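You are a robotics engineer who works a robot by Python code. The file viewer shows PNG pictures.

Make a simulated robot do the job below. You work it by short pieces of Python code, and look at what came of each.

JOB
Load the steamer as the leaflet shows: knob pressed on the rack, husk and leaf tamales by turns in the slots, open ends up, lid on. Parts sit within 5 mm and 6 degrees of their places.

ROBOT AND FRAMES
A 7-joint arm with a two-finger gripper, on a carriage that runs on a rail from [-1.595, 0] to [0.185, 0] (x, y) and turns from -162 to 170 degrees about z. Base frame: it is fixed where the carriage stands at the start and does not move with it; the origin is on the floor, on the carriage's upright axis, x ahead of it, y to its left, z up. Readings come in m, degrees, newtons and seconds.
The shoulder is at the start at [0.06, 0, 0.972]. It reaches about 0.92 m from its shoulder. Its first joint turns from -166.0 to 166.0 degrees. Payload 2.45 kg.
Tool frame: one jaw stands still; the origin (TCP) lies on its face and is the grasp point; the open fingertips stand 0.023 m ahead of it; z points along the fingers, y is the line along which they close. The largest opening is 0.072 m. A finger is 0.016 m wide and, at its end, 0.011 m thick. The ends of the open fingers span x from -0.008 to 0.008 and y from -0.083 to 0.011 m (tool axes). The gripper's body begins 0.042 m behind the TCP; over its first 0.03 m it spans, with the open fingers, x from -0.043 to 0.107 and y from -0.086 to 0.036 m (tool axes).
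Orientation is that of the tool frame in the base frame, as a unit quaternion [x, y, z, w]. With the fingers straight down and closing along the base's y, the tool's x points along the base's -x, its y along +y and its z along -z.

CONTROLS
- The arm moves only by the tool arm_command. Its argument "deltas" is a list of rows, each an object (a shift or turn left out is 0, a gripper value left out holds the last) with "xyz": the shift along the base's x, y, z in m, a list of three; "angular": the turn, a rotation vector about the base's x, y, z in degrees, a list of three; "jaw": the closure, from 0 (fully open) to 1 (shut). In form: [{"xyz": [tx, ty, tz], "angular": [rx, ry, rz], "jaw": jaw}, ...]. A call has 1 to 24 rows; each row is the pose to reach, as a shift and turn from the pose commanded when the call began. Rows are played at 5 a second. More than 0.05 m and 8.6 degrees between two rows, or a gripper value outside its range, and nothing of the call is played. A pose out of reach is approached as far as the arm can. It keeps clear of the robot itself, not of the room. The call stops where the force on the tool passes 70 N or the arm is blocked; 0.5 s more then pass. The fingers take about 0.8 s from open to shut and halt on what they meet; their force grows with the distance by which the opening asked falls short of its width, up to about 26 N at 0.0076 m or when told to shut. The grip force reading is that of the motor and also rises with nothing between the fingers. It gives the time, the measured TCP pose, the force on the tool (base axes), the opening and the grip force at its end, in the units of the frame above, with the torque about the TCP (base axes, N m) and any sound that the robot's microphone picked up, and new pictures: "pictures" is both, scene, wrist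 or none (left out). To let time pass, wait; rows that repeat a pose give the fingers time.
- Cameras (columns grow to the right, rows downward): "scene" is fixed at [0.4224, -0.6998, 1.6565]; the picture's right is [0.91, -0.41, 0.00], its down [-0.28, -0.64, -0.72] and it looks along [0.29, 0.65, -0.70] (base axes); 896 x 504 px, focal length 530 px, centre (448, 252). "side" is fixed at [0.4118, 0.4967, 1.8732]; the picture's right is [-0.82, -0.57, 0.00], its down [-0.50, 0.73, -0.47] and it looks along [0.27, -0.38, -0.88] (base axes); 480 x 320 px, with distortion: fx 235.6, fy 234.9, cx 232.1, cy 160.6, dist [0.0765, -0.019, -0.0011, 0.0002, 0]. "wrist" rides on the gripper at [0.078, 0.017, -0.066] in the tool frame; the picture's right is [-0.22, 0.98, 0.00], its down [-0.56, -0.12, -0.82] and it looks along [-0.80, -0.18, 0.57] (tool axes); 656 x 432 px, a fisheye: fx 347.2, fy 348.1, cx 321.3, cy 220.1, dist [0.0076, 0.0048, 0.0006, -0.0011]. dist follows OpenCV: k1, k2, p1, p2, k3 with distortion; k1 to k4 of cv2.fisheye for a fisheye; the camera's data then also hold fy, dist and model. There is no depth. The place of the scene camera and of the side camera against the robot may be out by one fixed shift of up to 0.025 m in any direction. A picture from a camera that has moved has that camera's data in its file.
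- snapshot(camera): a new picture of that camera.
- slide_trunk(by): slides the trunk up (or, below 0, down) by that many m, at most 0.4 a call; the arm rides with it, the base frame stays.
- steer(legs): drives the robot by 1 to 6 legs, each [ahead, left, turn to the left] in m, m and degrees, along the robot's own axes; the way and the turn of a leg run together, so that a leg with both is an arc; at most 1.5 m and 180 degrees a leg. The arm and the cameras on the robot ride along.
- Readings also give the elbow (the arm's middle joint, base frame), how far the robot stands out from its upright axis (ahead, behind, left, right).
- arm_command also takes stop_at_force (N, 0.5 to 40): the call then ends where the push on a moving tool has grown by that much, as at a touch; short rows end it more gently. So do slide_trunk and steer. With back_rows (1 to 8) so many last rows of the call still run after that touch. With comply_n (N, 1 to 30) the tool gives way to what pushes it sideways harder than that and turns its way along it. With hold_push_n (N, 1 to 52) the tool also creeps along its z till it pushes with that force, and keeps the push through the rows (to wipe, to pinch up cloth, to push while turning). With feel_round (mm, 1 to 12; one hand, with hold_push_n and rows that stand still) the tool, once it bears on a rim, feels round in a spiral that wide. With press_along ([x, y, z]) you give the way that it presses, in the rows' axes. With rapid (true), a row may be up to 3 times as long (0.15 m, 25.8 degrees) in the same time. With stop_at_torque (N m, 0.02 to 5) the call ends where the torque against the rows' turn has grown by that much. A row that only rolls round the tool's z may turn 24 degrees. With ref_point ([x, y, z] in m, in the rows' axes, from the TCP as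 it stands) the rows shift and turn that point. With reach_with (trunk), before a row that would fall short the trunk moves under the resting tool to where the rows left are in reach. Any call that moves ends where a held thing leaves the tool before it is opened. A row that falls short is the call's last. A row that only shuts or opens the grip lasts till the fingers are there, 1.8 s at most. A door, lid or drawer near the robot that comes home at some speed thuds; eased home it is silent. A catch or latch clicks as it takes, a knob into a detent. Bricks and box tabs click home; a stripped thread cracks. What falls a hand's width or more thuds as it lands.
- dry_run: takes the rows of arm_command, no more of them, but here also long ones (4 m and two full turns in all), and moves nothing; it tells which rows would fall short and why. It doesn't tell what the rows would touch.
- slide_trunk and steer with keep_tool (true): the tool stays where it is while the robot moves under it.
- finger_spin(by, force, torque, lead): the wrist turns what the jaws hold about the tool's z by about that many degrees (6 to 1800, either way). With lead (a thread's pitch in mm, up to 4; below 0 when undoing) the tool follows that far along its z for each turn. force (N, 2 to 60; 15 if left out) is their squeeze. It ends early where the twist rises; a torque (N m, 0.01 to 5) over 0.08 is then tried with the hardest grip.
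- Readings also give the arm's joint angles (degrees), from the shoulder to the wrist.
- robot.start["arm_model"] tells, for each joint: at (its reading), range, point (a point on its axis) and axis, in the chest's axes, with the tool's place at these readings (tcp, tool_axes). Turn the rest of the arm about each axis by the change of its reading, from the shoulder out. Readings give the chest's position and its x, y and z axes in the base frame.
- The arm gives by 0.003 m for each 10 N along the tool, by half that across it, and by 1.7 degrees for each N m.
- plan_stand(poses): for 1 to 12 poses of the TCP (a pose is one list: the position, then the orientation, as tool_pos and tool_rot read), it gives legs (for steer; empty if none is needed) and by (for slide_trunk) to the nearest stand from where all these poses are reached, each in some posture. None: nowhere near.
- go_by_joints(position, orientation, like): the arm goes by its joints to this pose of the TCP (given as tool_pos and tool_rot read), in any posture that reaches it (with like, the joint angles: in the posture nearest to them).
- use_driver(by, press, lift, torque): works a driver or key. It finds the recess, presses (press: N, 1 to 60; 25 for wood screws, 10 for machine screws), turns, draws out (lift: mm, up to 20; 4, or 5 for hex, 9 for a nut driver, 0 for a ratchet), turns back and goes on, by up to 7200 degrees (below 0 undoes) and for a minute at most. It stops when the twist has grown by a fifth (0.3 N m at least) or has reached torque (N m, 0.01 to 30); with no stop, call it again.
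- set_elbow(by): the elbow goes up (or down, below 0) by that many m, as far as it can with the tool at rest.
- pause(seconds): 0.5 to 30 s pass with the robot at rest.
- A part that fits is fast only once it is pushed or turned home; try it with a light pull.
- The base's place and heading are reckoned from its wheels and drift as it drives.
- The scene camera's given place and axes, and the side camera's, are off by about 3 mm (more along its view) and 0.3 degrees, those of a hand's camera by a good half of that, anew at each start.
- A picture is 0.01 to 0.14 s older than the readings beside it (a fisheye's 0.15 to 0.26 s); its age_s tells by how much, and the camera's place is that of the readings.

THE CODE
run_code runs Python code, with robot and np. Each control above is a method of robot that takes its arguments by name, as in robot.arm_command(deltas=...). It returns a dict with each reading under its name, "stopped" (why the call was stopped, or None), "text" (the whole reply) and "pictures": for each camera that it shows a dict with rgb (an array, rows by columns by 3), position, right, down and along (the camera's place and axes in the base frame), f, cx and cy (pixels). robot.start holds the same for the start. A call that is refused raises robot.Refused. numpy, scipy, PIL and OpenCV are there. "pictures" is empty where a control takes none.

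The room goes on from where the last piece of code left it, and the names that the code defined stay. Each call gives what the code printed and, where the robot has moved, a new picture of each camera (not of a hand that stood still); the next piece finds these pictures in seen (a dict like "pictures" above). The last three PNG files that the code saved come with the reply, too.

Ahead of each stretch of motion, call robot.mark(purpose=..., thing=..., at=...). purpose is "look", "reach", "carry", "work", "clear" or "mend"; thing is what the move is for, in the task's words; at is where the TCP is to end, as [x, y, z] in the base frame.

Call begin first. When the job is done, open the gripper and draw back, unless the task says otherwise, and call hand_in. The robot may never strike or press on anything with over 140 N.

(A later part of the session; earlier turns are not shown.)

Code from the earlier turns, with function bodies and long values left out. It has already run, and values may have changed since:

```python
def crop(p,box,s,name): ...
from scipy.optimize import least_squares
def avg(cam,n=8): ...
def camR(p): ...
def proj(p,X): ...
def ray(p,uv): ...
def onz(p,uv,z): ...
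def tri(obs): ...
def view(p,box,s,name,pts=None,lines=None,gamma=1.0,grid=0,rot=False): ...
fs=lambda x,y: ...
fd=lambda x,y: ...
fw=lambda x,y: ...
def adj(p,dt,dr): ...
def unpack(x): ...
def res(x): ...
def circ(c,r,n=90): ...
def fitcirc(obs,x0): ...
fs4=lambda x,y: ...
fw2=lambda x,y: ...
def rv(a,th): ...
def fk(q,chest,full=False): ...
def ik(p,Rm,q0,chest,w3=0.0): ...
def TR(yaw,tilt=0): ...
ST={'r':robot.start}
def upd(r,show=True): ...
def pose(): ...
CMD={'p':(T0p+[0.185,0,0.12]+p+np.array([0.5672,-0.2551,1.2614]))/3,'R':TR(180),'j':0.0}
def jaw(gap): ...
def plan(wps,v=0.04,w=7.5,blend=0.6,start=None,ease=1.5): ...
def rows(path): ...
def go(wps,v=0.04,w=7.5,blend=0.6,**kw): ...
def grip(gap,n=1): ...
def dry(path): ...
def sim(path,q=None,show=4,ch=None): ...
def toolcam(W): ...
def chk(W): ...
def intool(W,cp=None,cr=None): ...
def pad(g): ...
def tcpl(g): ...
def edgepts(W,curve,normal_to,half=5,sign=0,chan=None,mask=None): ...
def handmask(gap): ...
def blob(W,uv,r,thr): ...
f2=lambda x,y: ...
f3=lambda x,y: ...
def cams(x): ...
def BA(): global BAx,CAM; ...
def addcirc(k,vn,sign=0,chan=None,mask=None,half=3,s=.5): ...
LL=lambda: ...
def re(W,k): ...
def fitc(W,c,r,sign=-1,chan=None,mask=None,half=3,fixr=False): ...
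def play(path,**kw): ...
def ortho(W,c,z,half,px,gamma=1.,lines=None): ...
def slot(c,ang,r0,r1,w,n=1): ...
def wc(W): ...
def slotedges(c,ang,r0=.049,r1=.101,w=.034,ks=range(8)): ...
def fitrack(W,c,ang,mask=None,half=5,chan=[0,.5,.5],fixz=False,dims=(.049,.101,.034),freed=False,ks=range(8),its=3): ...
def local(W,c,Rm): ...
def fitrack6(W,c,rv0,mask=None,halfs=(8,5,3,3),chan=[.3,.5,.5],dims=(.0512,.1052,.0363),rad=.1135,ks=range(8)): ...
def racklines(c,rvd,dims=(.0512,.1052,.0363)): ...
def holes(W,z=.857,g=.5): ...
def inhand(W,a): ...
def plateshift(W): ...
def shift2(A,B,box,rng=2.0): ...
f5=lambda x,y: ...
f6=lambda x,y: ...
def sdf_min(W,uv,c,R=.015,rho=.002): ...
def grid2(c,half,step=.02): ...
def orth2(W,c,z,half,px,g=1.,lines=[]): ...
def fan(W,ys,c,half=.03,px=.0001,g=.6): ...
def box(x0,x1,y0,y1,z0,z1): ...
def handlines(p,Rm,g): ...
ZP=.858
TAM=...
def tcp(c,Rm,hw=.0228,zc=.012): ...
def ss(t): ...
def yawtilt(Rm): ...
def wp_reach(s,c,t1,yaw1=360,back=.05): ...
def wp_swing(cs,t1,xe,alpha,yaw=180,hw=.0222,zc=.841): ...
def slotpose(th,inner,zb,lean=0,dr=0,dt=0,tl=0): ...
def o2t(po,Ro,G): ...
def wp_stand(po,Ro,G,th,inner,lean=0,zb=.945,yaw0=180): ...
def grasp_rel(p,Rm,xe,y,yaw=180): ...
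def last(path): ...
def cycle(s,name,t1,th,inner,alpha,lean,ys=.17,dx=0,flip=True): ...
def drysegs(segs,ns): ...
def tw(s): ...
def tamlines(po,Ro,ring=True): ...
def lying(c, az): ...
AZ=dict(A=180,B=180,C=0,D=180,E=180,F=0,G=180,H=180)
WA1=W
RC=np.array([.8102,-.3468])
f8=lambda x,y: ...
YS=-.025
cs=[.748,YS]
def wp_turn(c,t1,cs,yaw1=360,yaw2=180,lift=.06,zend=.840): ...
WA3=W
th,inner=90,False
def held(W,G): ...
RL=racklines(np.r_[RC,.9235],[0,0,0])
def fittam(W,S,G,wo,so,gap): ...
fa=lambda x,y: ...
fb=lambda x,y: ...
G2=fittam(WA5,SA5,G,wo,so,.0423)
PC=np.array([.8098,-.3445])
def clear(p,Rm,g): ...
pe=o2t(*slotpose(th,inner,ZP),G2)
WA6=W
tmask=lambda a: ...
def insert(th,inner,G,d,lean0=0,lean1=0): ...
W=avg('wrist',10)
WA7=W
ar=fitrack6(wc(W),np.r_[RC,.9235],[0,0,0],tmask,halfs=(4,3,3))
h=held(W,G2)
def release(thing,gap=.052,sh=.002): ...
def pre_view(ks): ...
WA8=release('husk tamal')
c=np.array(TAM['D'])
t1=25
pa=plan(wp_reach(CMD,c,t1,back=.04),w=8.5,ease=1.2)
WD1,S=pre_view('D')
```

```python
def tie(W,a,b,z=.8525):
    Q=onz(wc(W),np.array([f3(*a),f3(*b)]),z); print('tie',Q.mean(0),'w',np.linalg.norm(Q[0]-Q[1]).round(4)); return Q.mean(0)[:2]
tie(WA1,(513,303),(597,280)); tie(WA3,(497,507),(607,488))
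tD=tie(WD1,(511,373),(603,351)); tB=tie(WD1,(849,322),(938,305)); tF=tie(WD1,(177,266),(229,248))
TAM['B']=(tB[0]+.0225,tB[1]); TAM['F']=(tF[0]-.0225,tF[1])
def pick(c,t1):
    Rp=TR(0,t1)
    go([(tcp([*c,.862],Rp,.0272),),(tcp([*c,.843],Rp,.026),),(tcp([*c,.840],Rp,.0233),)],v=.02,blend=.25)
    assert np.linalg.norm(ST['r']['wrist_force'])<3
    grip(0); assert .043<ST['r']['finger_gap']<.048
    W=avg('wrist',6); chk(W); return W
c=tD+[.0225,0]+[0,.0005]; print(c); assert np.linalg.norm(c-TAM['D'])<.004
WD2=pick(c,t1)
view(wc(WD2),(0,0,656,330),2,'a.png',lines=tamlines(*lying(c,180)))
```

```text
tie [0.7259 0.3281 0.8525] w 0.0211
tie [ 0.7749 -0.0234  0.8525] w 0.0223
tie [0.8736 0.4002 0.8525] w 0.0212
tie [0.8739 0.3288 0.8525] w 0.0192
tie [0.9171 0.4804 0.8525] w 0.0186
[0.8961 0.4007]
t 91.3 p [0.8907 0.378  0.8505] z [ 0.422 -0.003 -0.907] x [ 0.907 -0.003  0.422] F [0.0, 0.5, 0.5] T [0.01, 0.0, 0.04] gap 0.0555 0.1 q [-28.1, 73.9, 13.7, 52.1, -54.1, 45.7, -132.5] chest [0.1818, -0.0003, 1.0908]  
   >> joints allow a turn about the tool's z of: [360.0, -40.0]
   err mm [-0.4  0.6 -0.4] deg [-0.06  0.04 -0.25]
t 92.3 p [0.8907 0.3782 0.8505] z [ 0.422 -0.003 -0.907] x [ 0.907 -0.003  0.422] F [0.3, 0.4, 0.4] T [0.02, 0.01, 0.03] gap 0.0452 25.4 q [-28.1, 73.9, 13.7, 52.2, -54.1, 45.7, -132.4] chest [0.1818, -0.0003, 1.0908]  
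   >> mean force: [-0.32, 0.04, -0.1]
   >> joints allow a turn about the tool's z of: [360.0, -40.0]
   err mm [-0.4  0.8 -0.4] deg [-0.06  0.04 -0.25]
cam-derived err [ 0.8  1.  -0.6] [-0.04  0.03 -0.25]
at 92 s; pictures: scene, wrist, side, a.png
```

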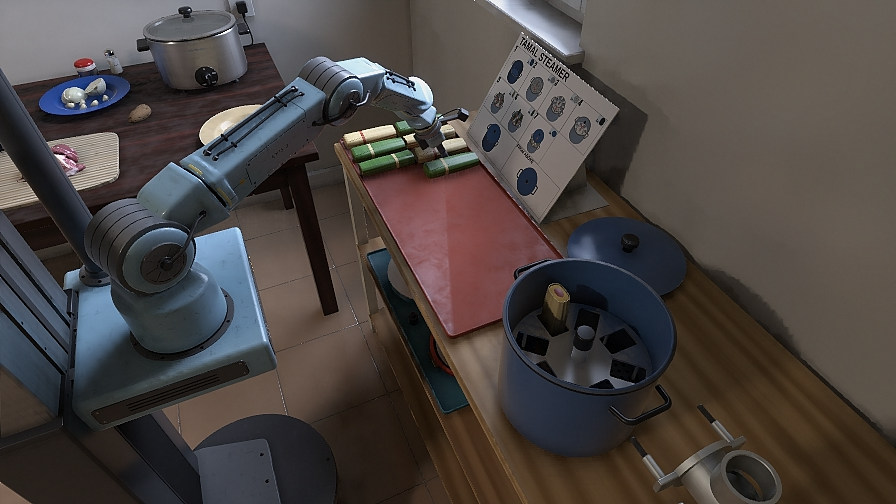

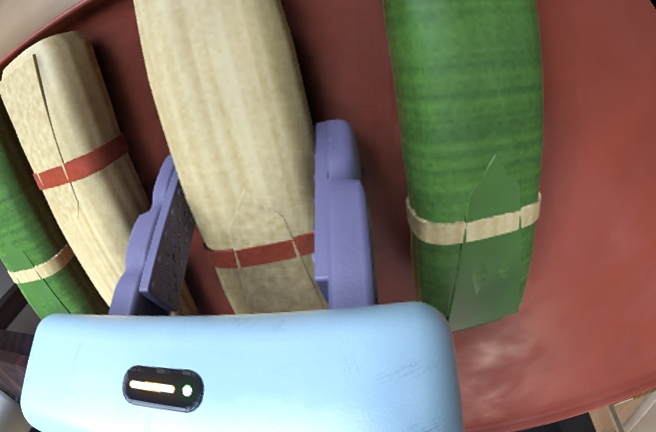

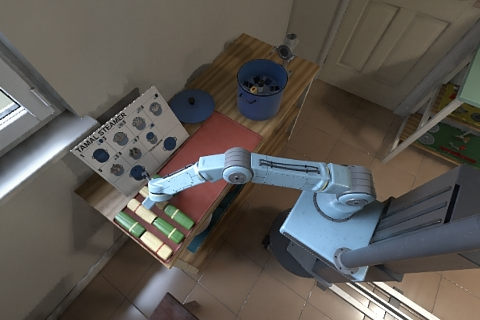

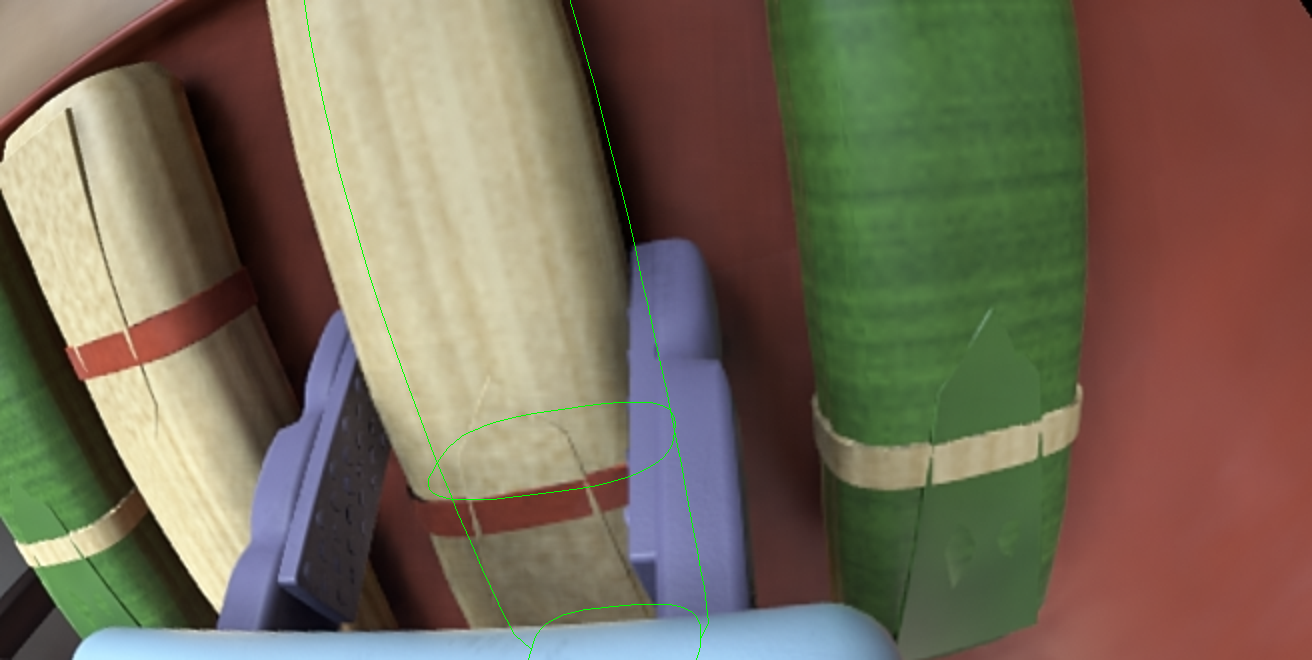

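```python
def turn(c,t1,thing,csx=.7485):
    global cs
    cs=[csx,YS]; robot.mark(purpose='carry',thing=thing,at=[float(a) for a in tcp([*cs,.84],TR(180,t1))])
    pa=plan(wp_turn(c,t1,cs,zend=.8408),v=.04,w=8.5,blend=.3,ease=1.0); print(len(pa))
    play(pa)
    W=avg('wrist',6); chk(W); S=avg('scene',3); Ls=tamlines(*lying([.751,YS],0))
    view(wc(W),(0,0,656,330),2,'a.png',lines=Ls); view(re(S,'S'),(390,200,520,320),8,'b.png',lines=Ls); return W
WD3=turn(c,t1,'husk tamal')
```

```text
24
t 97.5 p [ 0.7533 -0.0025  0.8514] z [-0.425  0.002 -0.905] x [-0.905  0.002  0.425] F [0.0, -0.4, -1.0] T [0.07, -0.01, 0.0] gap 0.0452 25.4 q [-8.8, 61.3, -15.0, 84.7, -5.7, 72.3, -31.3] chest [0.1821, -0.0003, 1.0901]  
   >> joints allow a turn about the tool's z of: [290.0, -180.0]
   err mm [-0.3 -0.3 -0.3] deg [ 0.09  0.18 -0.14]
cam-derived err [-0.1  0.6 -0.4] [-0.03  0.32 -0.  ]
at 97 s; pictures: scene, wrist, side, a.png, b.png
```

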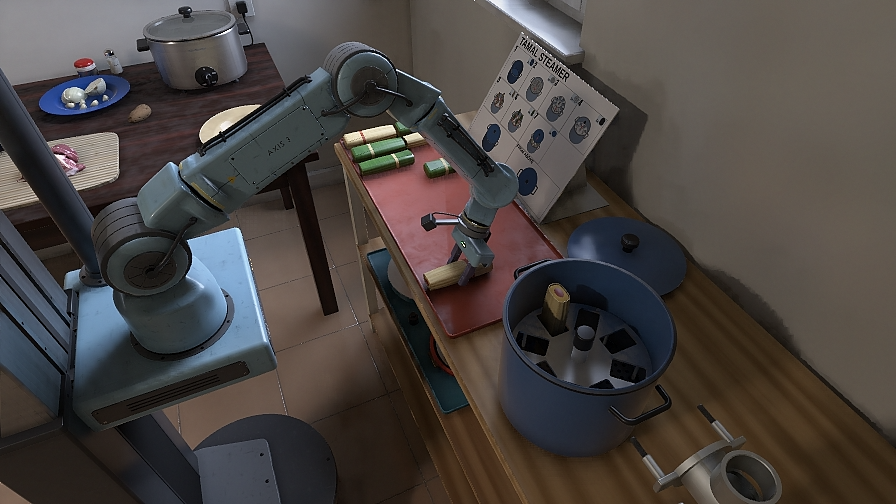

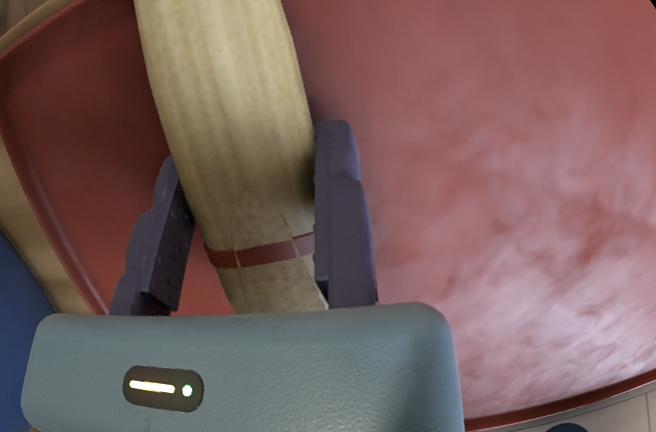

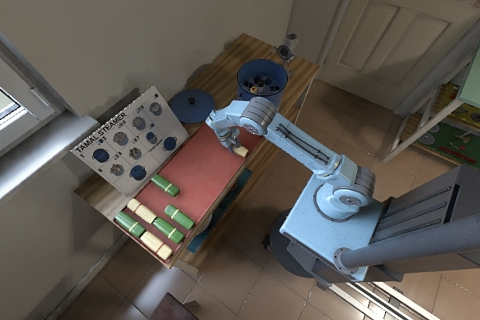

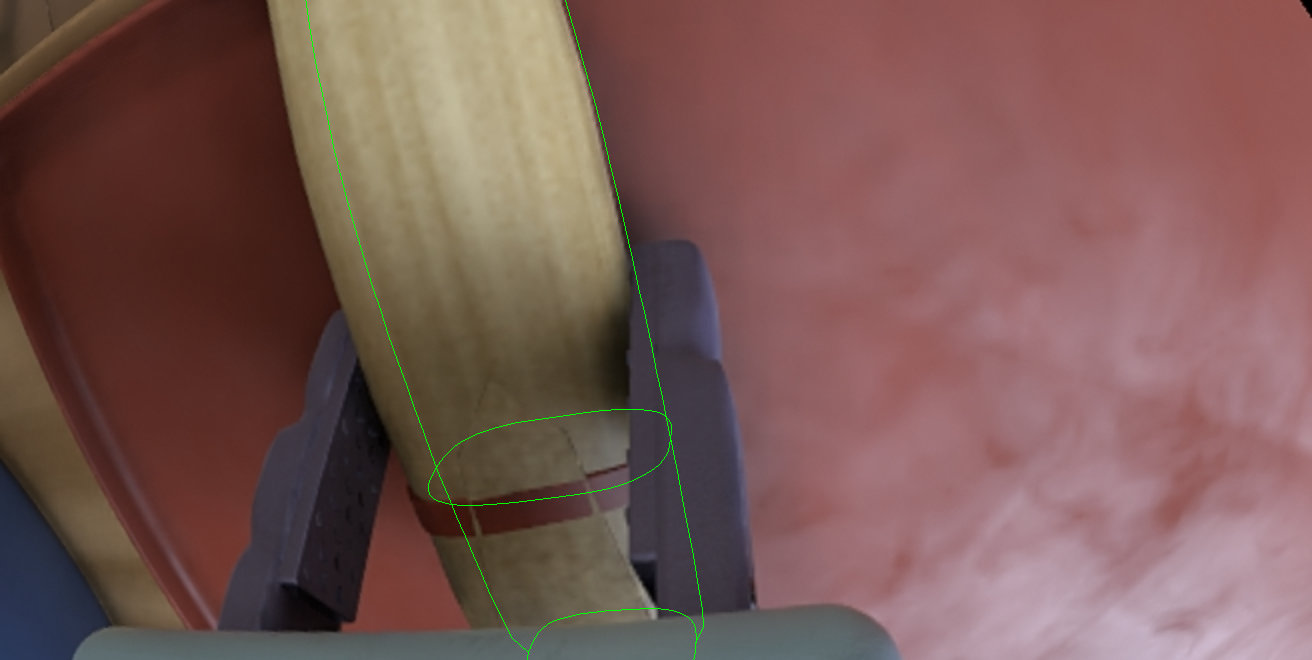

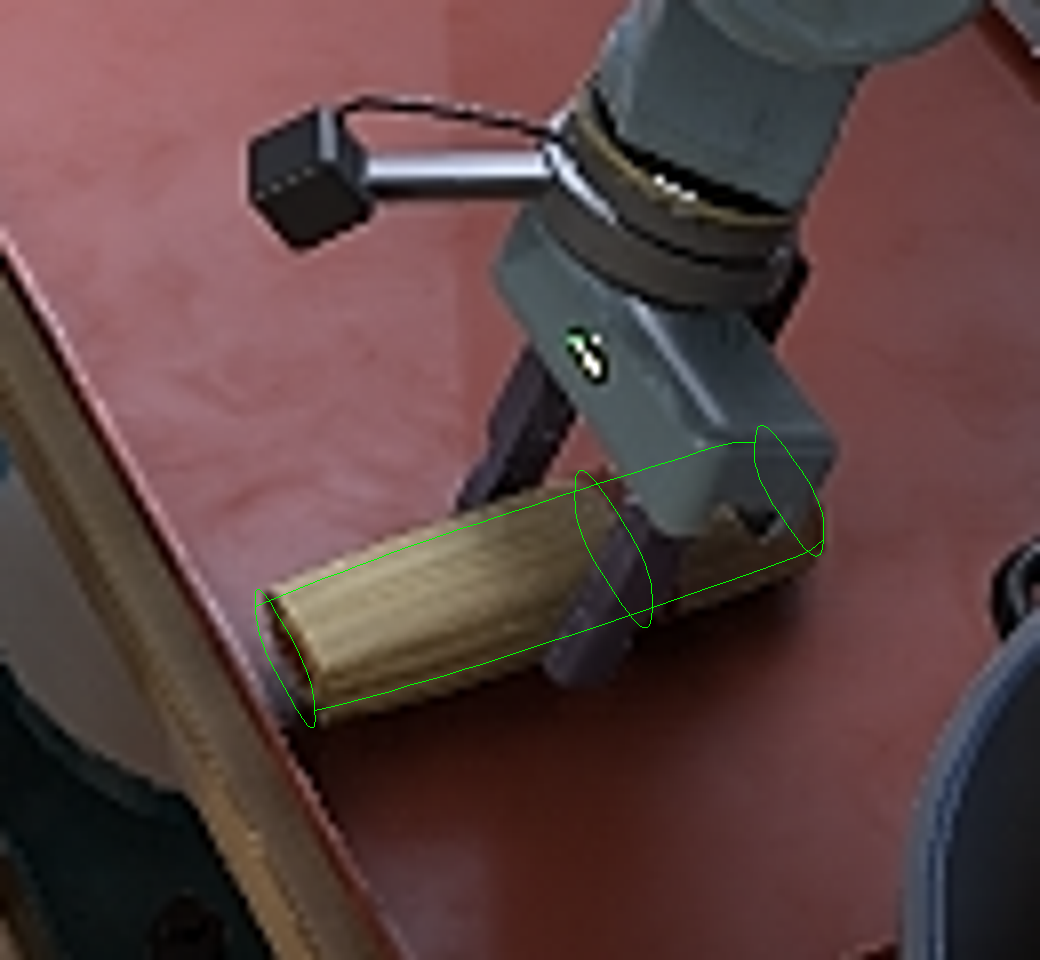

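```python
def swing(t1,xe,alpha,thing):
    wsw=wp_swing(cs,t1,xe-.001,alpha,hw=.0222,zc=.8403)
    robot.mark(purpose='reach',thing=thing+', open end',at=[float(a) for a in wsw[-1][0]])
    play([(CMD['p']+[0,0,-.0008],CMD['R'],jaw(.057))])
    go(wsw,w=8,blend=.15)
    S=avg('scene',3)
    view(re(S,'S'),(350,220,520,350),7,'b.png',lines=tamlines(*lying([xe+.072,YS],0))+handlines(CMD['p'],CMD['R'],.057)[:12]); return S
xe=.680; S=swing(t1,xe,6,'husk tamal')
G,po,Ro=grasp_rel(CMD['p'],CMD['R'],xe,YS); th,inner=270,True
for lean in(6,8,10):
    pa=plan(wp_stand(po,Ro,G,th,inner,lean)+[o2t(*slotpose(th,inner,.93,2),G),o2t(*slotpose(th,inner,ZP,0),G)],v=.038,w=7.5,blend=.25); o=sim(pa,show=0); print(lean,o[-14:,3].round(0),o[:,7].max()); dry(pa)
```

```text
t 98.0 p [ 0.7512 -0.0014  0.8513] z [-0.424  0.002 -0.906] x [-0.906  0.002  0.424] F [1.0, 0.1, 0.7] T [-0.02, 0.01, 0.01] gap 0.0572 0.1 q [-8.8, 61.3, -15.0, 85.0, -5.6, 71.9, -31.2] chest [0.1818, -0.0003, 1.0901]  
   >> joints allow a turn about the tool's z of: [290.0, -180.0]
   err mm [-2.4  0.8  0.4] deg [ 0.09  0.07 -0.14]
t 101.7 p [ 0.6892 -0.0023  0.8416] z [ 0.995  0.    -0.105] x [-0.105  0.003 -0.995] F [0.4, 0.3, 0.2] T [-0.01, -0.01, 0.02] gap 0.0572 0.1 q [27.4, 81.0, 24.4, 135.8, 34.7, -140.3, 19.8] chest [0.1818, -0.0003, 1.0903]  
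   >> joints allow a turn about the tool's z of: [230.0, -280.0]
   err mm [-1.9  0.5  0. ] deg [ 0.16  0.   -0.01]
6 [76. 75. 73. 69. 63. 55. 42. 21. 12. 29. 34. 34. 36. 36.] 1.5227417392164162
every row is in reach
8 [76. 75. 73. 69. 64. 56. 44. 27. 26. 35. 36. 34. 36. 36.] 0.00047603247537617786
every row is in reach
10 [76. 76. 73. 70. 64. 56. 44. 31. 33. 39. 37. 34. 36. 36.] 0.00028124166061054776
every row is in reach
at 102 s; pictures: scene, wrist, side, b.png
```

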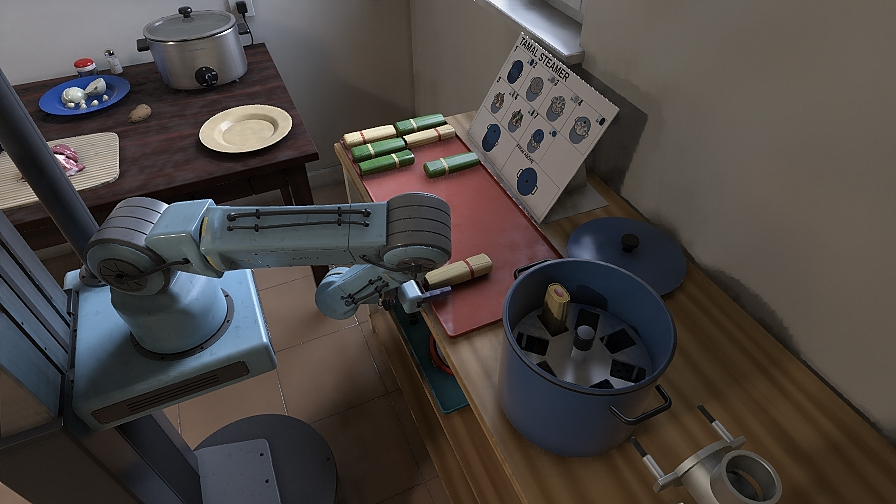

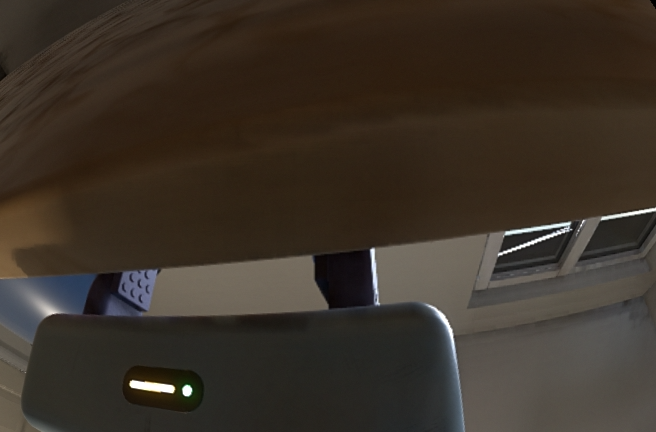

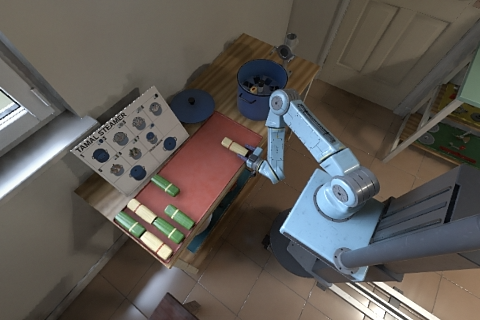

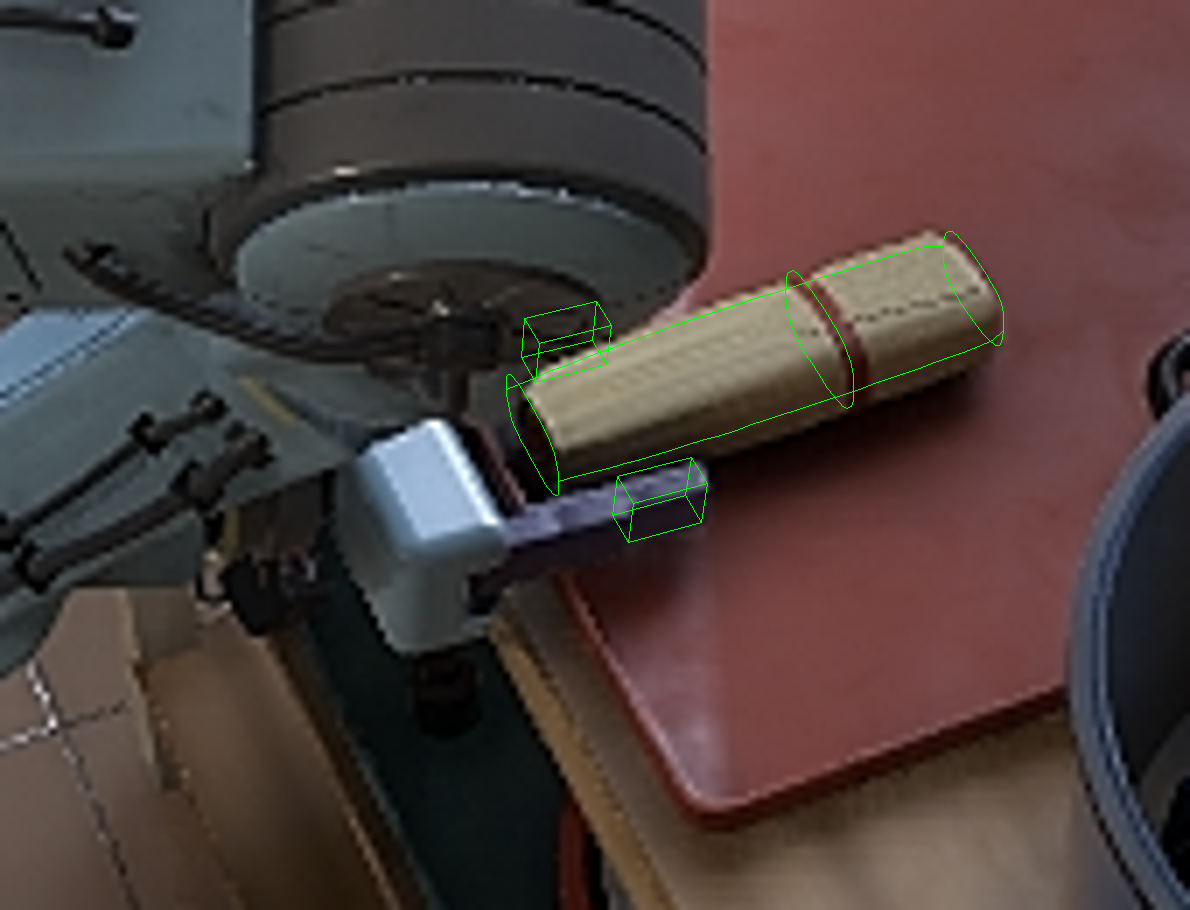

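```python
def carry(th,inner,lean,thing,zb=.99,ys=None,l2=None):
    global G
    play([(CMD['p'],CMD['R'],1.)]); gap=ST['r']['finger_gap']; assert .039<gap<.047
    G,po,Ro=grasp_rel(CMD['p'],CMD['R'],xe,YS if ys is None else ys); G[0][1]=-gap/2
    robot.mark(purpose='carry',thing=thing,at=[float(a) for a in o2t(*slotpose(th,inner,ZP),G)[0]])
    wp=wp_stand(po,Ro,G,th,inner,lean)[:-1]+[o2t(*slotpose(th,inner,zb,lean*.7 if l2 is None else l2),G)]
    for v,w in((.038,7.5),(.042,8.),(.046,8.4)):
        pa=plan(wp,v=v,w=w,blend=.25,ease=1.2)
        if len(pa)<=24: break
    print(len(pa)); play(pa)
    W=avg('wrist',10); chk(W); S=avg('scene',3)
    view(W,(165,5,345,265),5,'a.png',grid=20,gamma=.6)
    view(re(S,'S'),(480,170,720,410),5,'b.png',lines=tamlines(*held(W,G)),gamma=.7); return W,S
WD5,SD5=carry(th,inner,9,'husk tamal')
```

```text
t 102.7 p [ 0.6908 -0.0036  0.8406] z [ 0.995  0.    -0.103] x [-0.103  0.003 -0.995] F [-0.5, -0.7, -0.4] T [0.01, -0.01, -0.03] gap 0.0424 25.8 q [27.4, 81.0, 24.6, 135.7, 34.8, -140.3, 19.6] chest [0.1818, -0.0003, 1.0903]  
   >> mean force: [-0.02, -0.11, -0.21]
   >> joints allow a turn about the tool's z of: [230.0, -280.0]
   err mm [-0.3 -0.8 -1. ] deg [ 0.16 -0.09 -0.01]
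23
t 108.0 p [ 0.8128 -0.3882  1.118 ] z [-0.104 -0.111 -0.988] x [-0.995  0.01   0.103] F [0.6, -0.2, -1.4] T [0.03, 0.02, -0.02] gap 0.0424 25.7 q [27.1, 61.5, -21.7, 28.6, -26.9, 113.2, -74.6] chest [0.1818, -0.0004, 1.0907]  
   >> joints allow a turn about the tool's z of: [270.0, -100.0]
   err mm [-1.5  0.9 -1.8] deg [-0.12 -0.02  0.11]
cam-derived err [-0.9  1.9  0. ] [0.02 0.08 0.15]
at 108 s; pictures: scene, wrist, side, a.png, b.png
```

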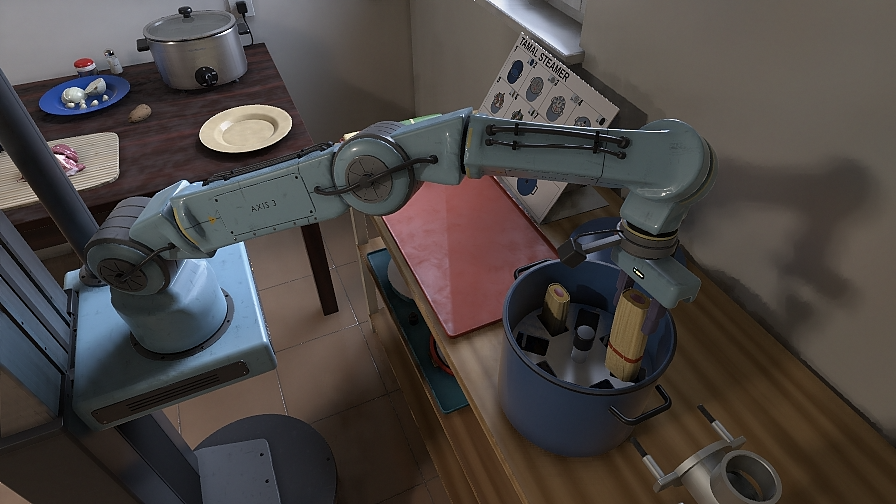

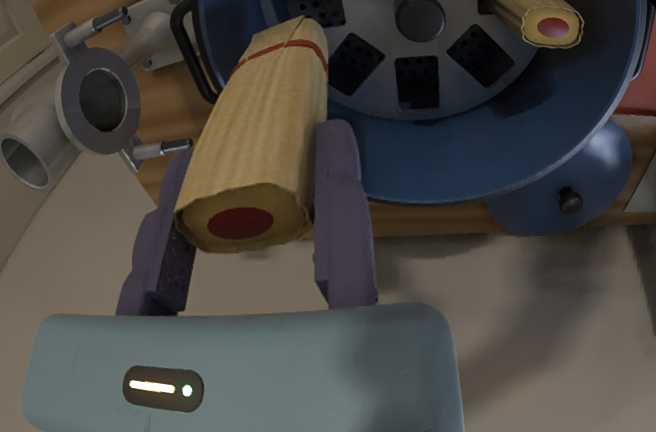

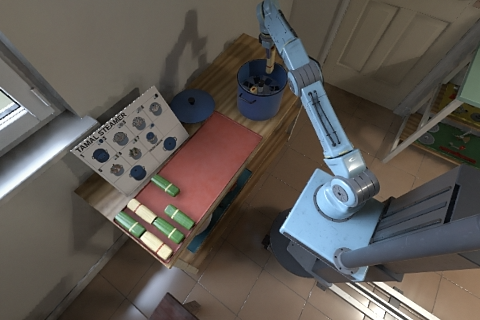

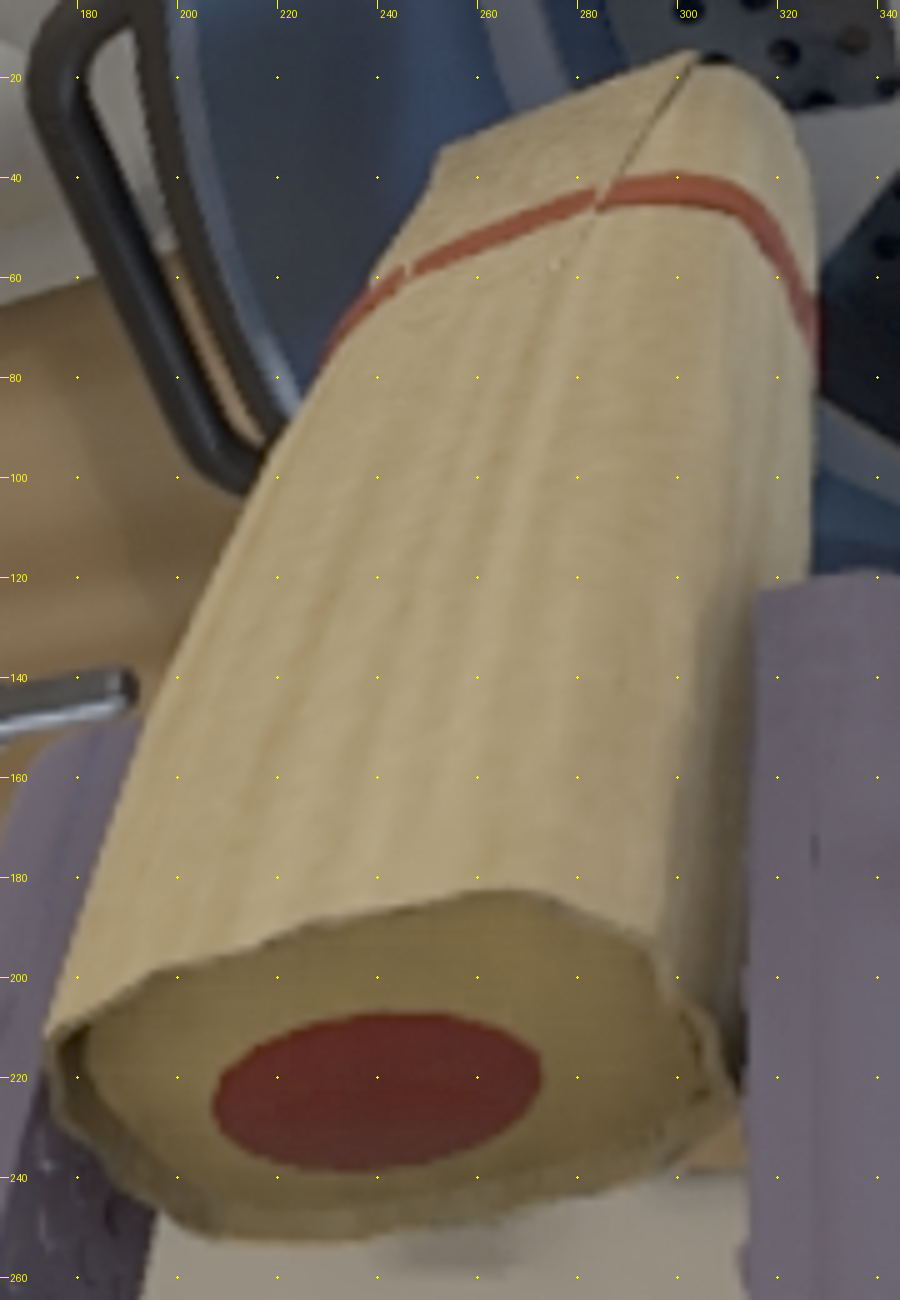

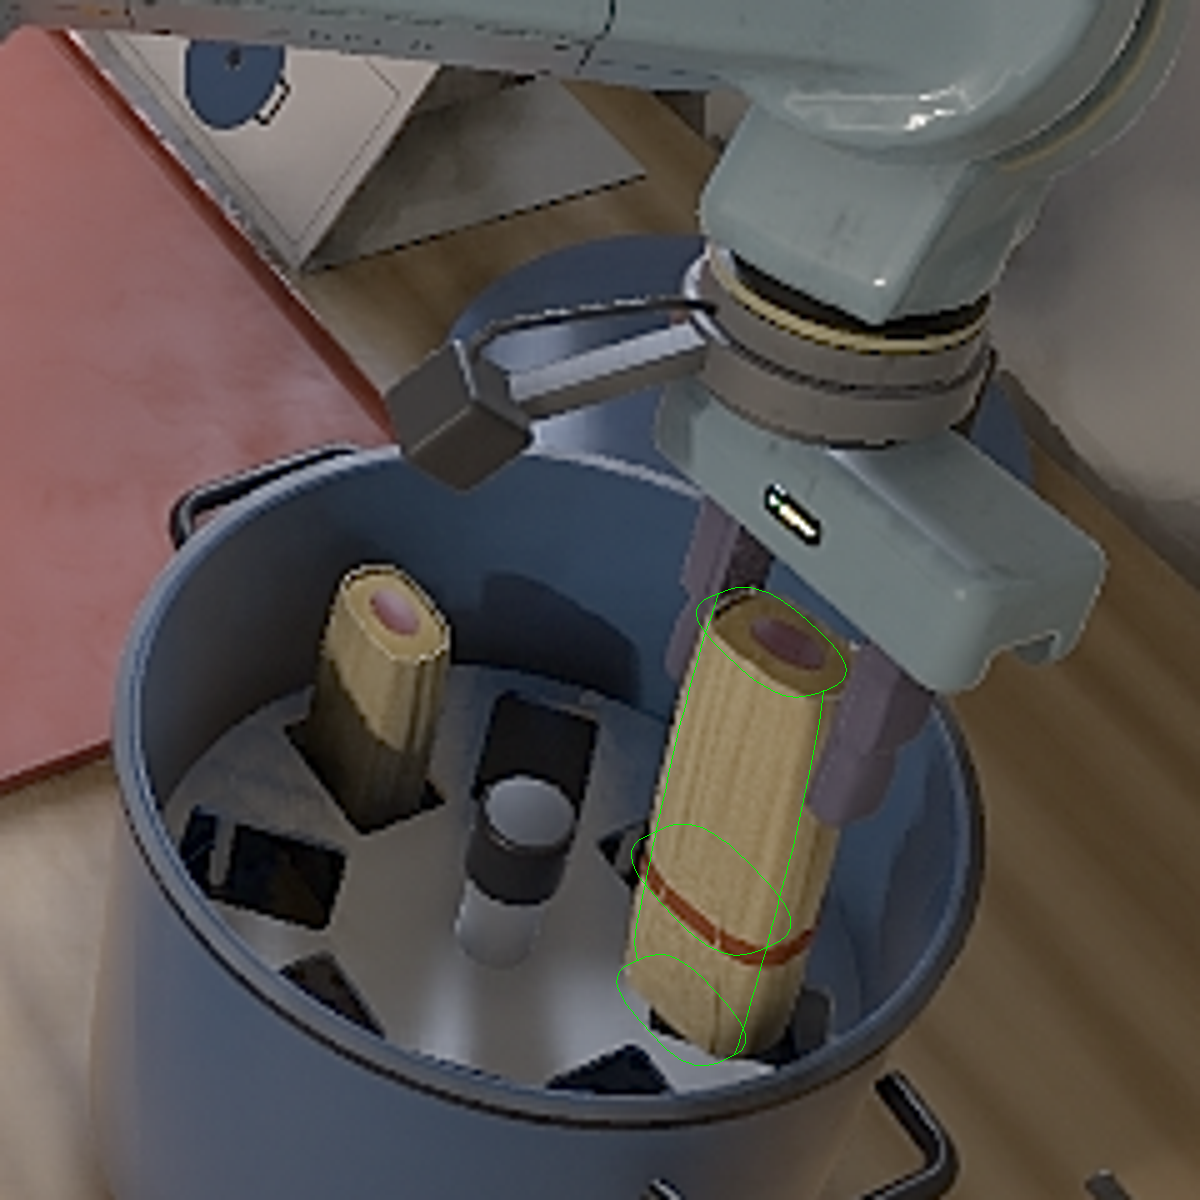

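```python
def mouth(W,kp,th,inner,lean,d,gap=None):
    global G2
    gap=ST['r']['finger_gap']
    G2=fittam(W,None,G,dict(zip(('f+','f-','t+','t-','c'),[fa(*a) for a in kp])),{},gap)
    pe=o2t(*slotpose(th,inner,ZP),G2); print('clear',clear(*pe,gap),yawtilt(pe[1]))
    p,Rm=o2t(*slotpose(th,inner,.931,lean),G2); pa=plan([(p+np.r_[d,0],Rm)],v=.025,w=5)
    t=robot.dry_run(deltas=rows(pa))['text']; print(t); assert t.startswith('every')
    play(pa); return look_slot(th)
def look_slot(th,ks=range(8)):
    W=avg('wrist',12); chk(W); S=avg('scene',3); h=held(W,G2)
    x,n,md=fitrack_near(wc(W),ks); a=np.radians(th+x[3]); e=h[0]+h[1][:,2]*(h[0][2]-.923)/-h[1][2,2]; dd=(e-x[:3])[:2]
    print('rack',x[:4],n,round(md,2),'end',h[0],'dr,dt mm',round((dd@[np.cos(a),np.sin(a)]-.078)*1000,1),round(dd@[-np.sin(a),np.cos(a)]*1000,1),'dxy',(dd-.078*np.array([np.cos(a),np.sin(a)]))*1000,'axis',h[1][:,2])
    view(wc(W),(0,0,656,330),2,'a.png',lines=tamlines(*h)+racklines(x[:3],[0,0,x[3]]),gamma=.5)
    view(re(S,'S'),(495,240,695,410),6,'b.png',gamma=.6); return W
def fitrack_near(W,ks=range(8),dims=(.0512,.1052,.0363),mask=None):
    x=np.r_[RC+[0,-.0005],.9228,-.3]; mask=mask or tmask
    for half in(5,3,2.5):
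        E=[(k,i,edgepts(W,a,b,half,1,[0,.3,1.],mask)) for k,i,a,b in slotedges(x[:3],x[3],*dims,ks=ks) if (b.mean(0)-a.mean(0))@(W['position']-a.mean(0))>0]; E=[e for e in E if len(e[2])]
        def rs(y):
            r=[[(y[2]-.9228)/.0005,(y[3]+.3)/.5]]
            for k,i,e in E:
                a=np.radians(y[3]+45*k); Q=onz(W,e,y[2])-y[:3]; u=Q@[np.cos(a),np.sin(a),0]; v=Q@[-np.sin(a),np.cos(a),0]
                r.append([v+dims[2]/2,u-dims[1],v-dims[2]/2,u-dims[0]][i]*2500)
            return np.concatenate(r)
        s=least_squares(rs,x,loss='soft_l1' if half>4 else 'cauchy',x_scale=[.001,.001,.001,1]); x=s.x
    return x,len(s.fun),np.median(np.abs(s.fun))/2.5
print(fitrack_near(wc(WD5)),fitrack_near(wc(WA6)),fitrack_near(wc(WA7)))
W=mouth(WD5,[(697,50),(443,153),(603,196),(407,272),(377,1091)],th,inner,2.5,[0,-.002])
```

```text
(array([ 0.81  , -0.3469,  0.9209,  0.1024]), 43, np.float64(0.08466172888110801)) (array([ 0.8104, -0.3484,  0.9212, -0.188 ]), 32, np.float64(0.08884537658711533)) (array([ 0.8102, -0.3489,  0.9234, -0.4413]), 39, np.float64(0.06958526473199375))
shift [-1.6 -1.6 -1.7] rot [ 1.  -0.3 -9. ] px [1.  0.3] end moved [-2.3 -2.1 -1.8] res [ 1.9 -0.9 -2.2  1.1  1.6 -1.1 -0.8  1.   0.3 -0.3]
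clear (np.float64(2.3), np.float64(7.3)) (np.float64(170.93974345860477), np.float64(6.343268841965675))
every row is in reach
t 109.2 p [ 0.8154 -0.3986  1.0615] z [-0.11  -0.019 -0.994] x [-0.981  0.163  0.105] F [0.2, 0.3, -2.7] T [0.03, 0.03, 0.02] gap 0.0424 25.5 q [29.4, 67.0, -20.5, 26.5, -22.9, 112.6, -66.1] chest [0.182, -0.0006, 1.0906]  
   >> joints allow a turn about the tool's z of: [250.0, -110.0]
   err mm [-0.8 -0.   0.2] deg [ 0.33  0.04 -0.13]
cam-derived err [-0.2  0.7 -0.2] [ 0.34  0.11 -0.11]
rack [ 0.8092 -0.347   0.9217 -0.4728] 47 0.07 end [ 0.8097 -0.4254  0.9307] dr,dt mm 0.6 1.1 dxy [ 1.0717 -0.6579] axis [-0.0019 -0.0378 -0.9993]
at 109 s; pictures: scene, wrist, side, a.png, b.png
```

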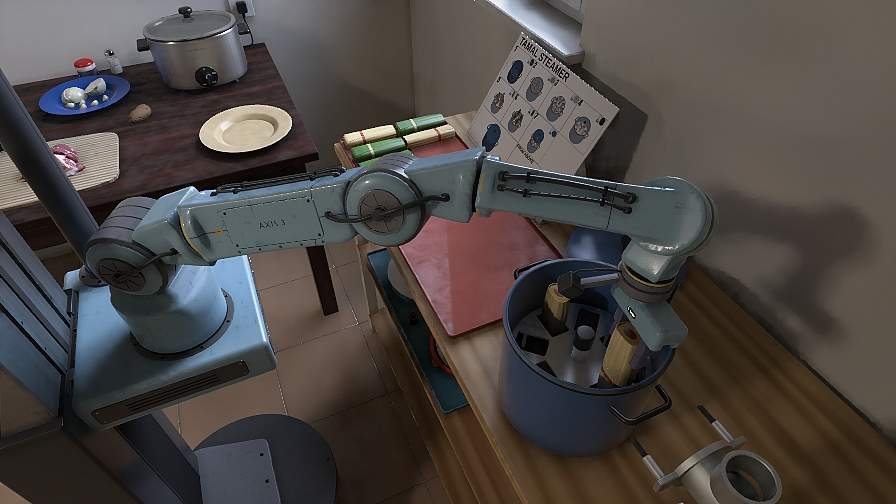

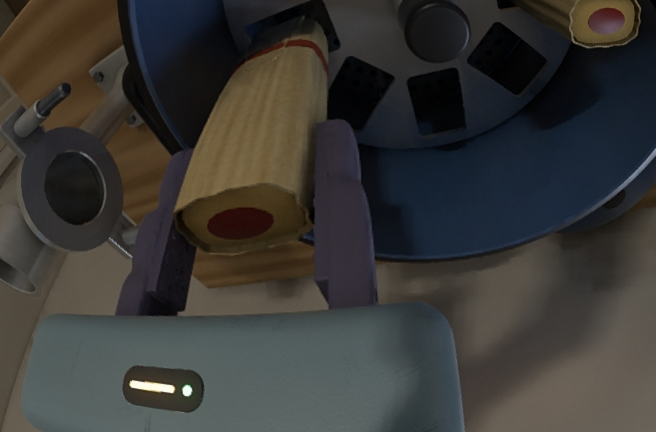

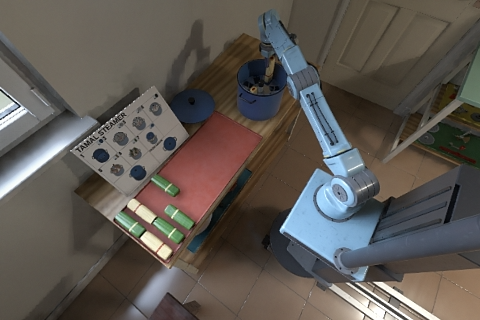

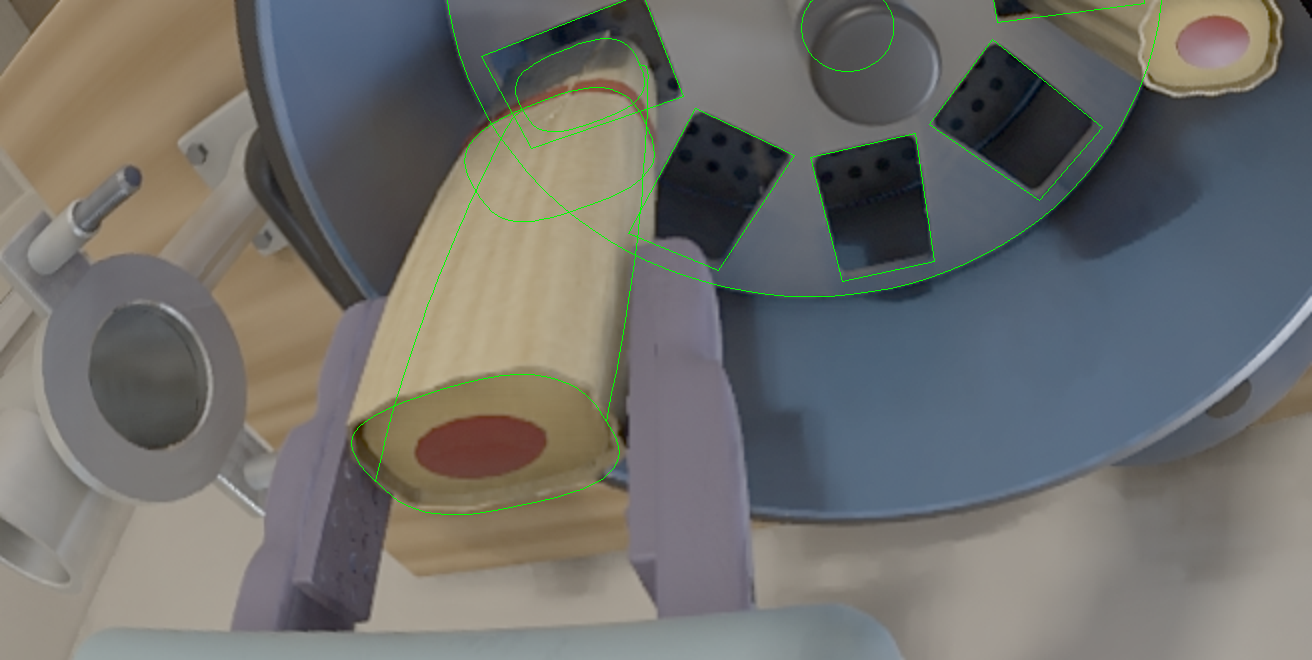

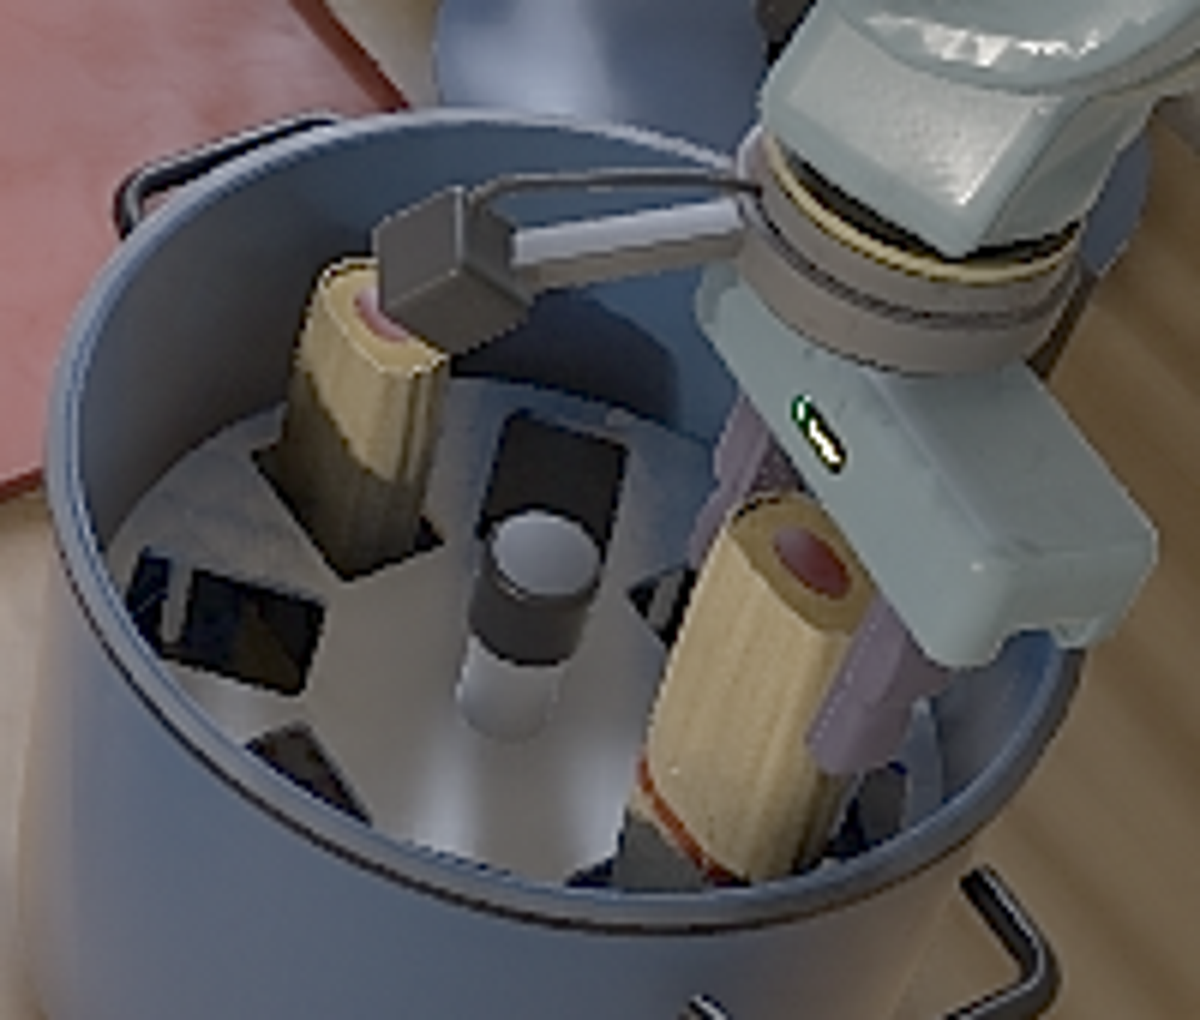

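```python
r=insert(th,inner,G2,[-.0008,-.0004],2.5,1.0)
W=look_slot(th)
```

```text
t 113.3 p [ 0.814  -0.4008  0.9882] z [-0.112  0.003 -0.994] x [-0.981  0.16   0.111] F [-0.3, 0.3, -1.5] T [0.0, -0.03, 0.01] gap 0.0424 25.0 q [29.4, 69.3, -17.9, 34.4, -17.5, 99.6, -60.4] chest [0.1819, -0.0004, 1.0906] STOP stopped in row 18: the force on the tool changed by as much as was asked; the commanded pose now lies on the row's line, as far along as the tool got
   >> joints allow a turn about the tool's z of: [250.0, -120.0]
   >> stopped in row 18: the force on the tool changed by as much as was asked; the commanded pose now lies on the row's line, as far along as the tool got
cam-derived err [ 0.8  1.1 -1.5] [ 0.17  0.18 -0.08]
rack [ 0.8099 -0.3467  0.9227 -0.188 ] 33 0.06 end [ 0.8098 -0.4248  0.8561] dr,dt mm -0.8 0.3 dxy [0.3252 0.8241] axis [-0.0031 -0.0145 -0.9999]
at 113 s; pictures: scene, wrist, side, a.png, b.png
```

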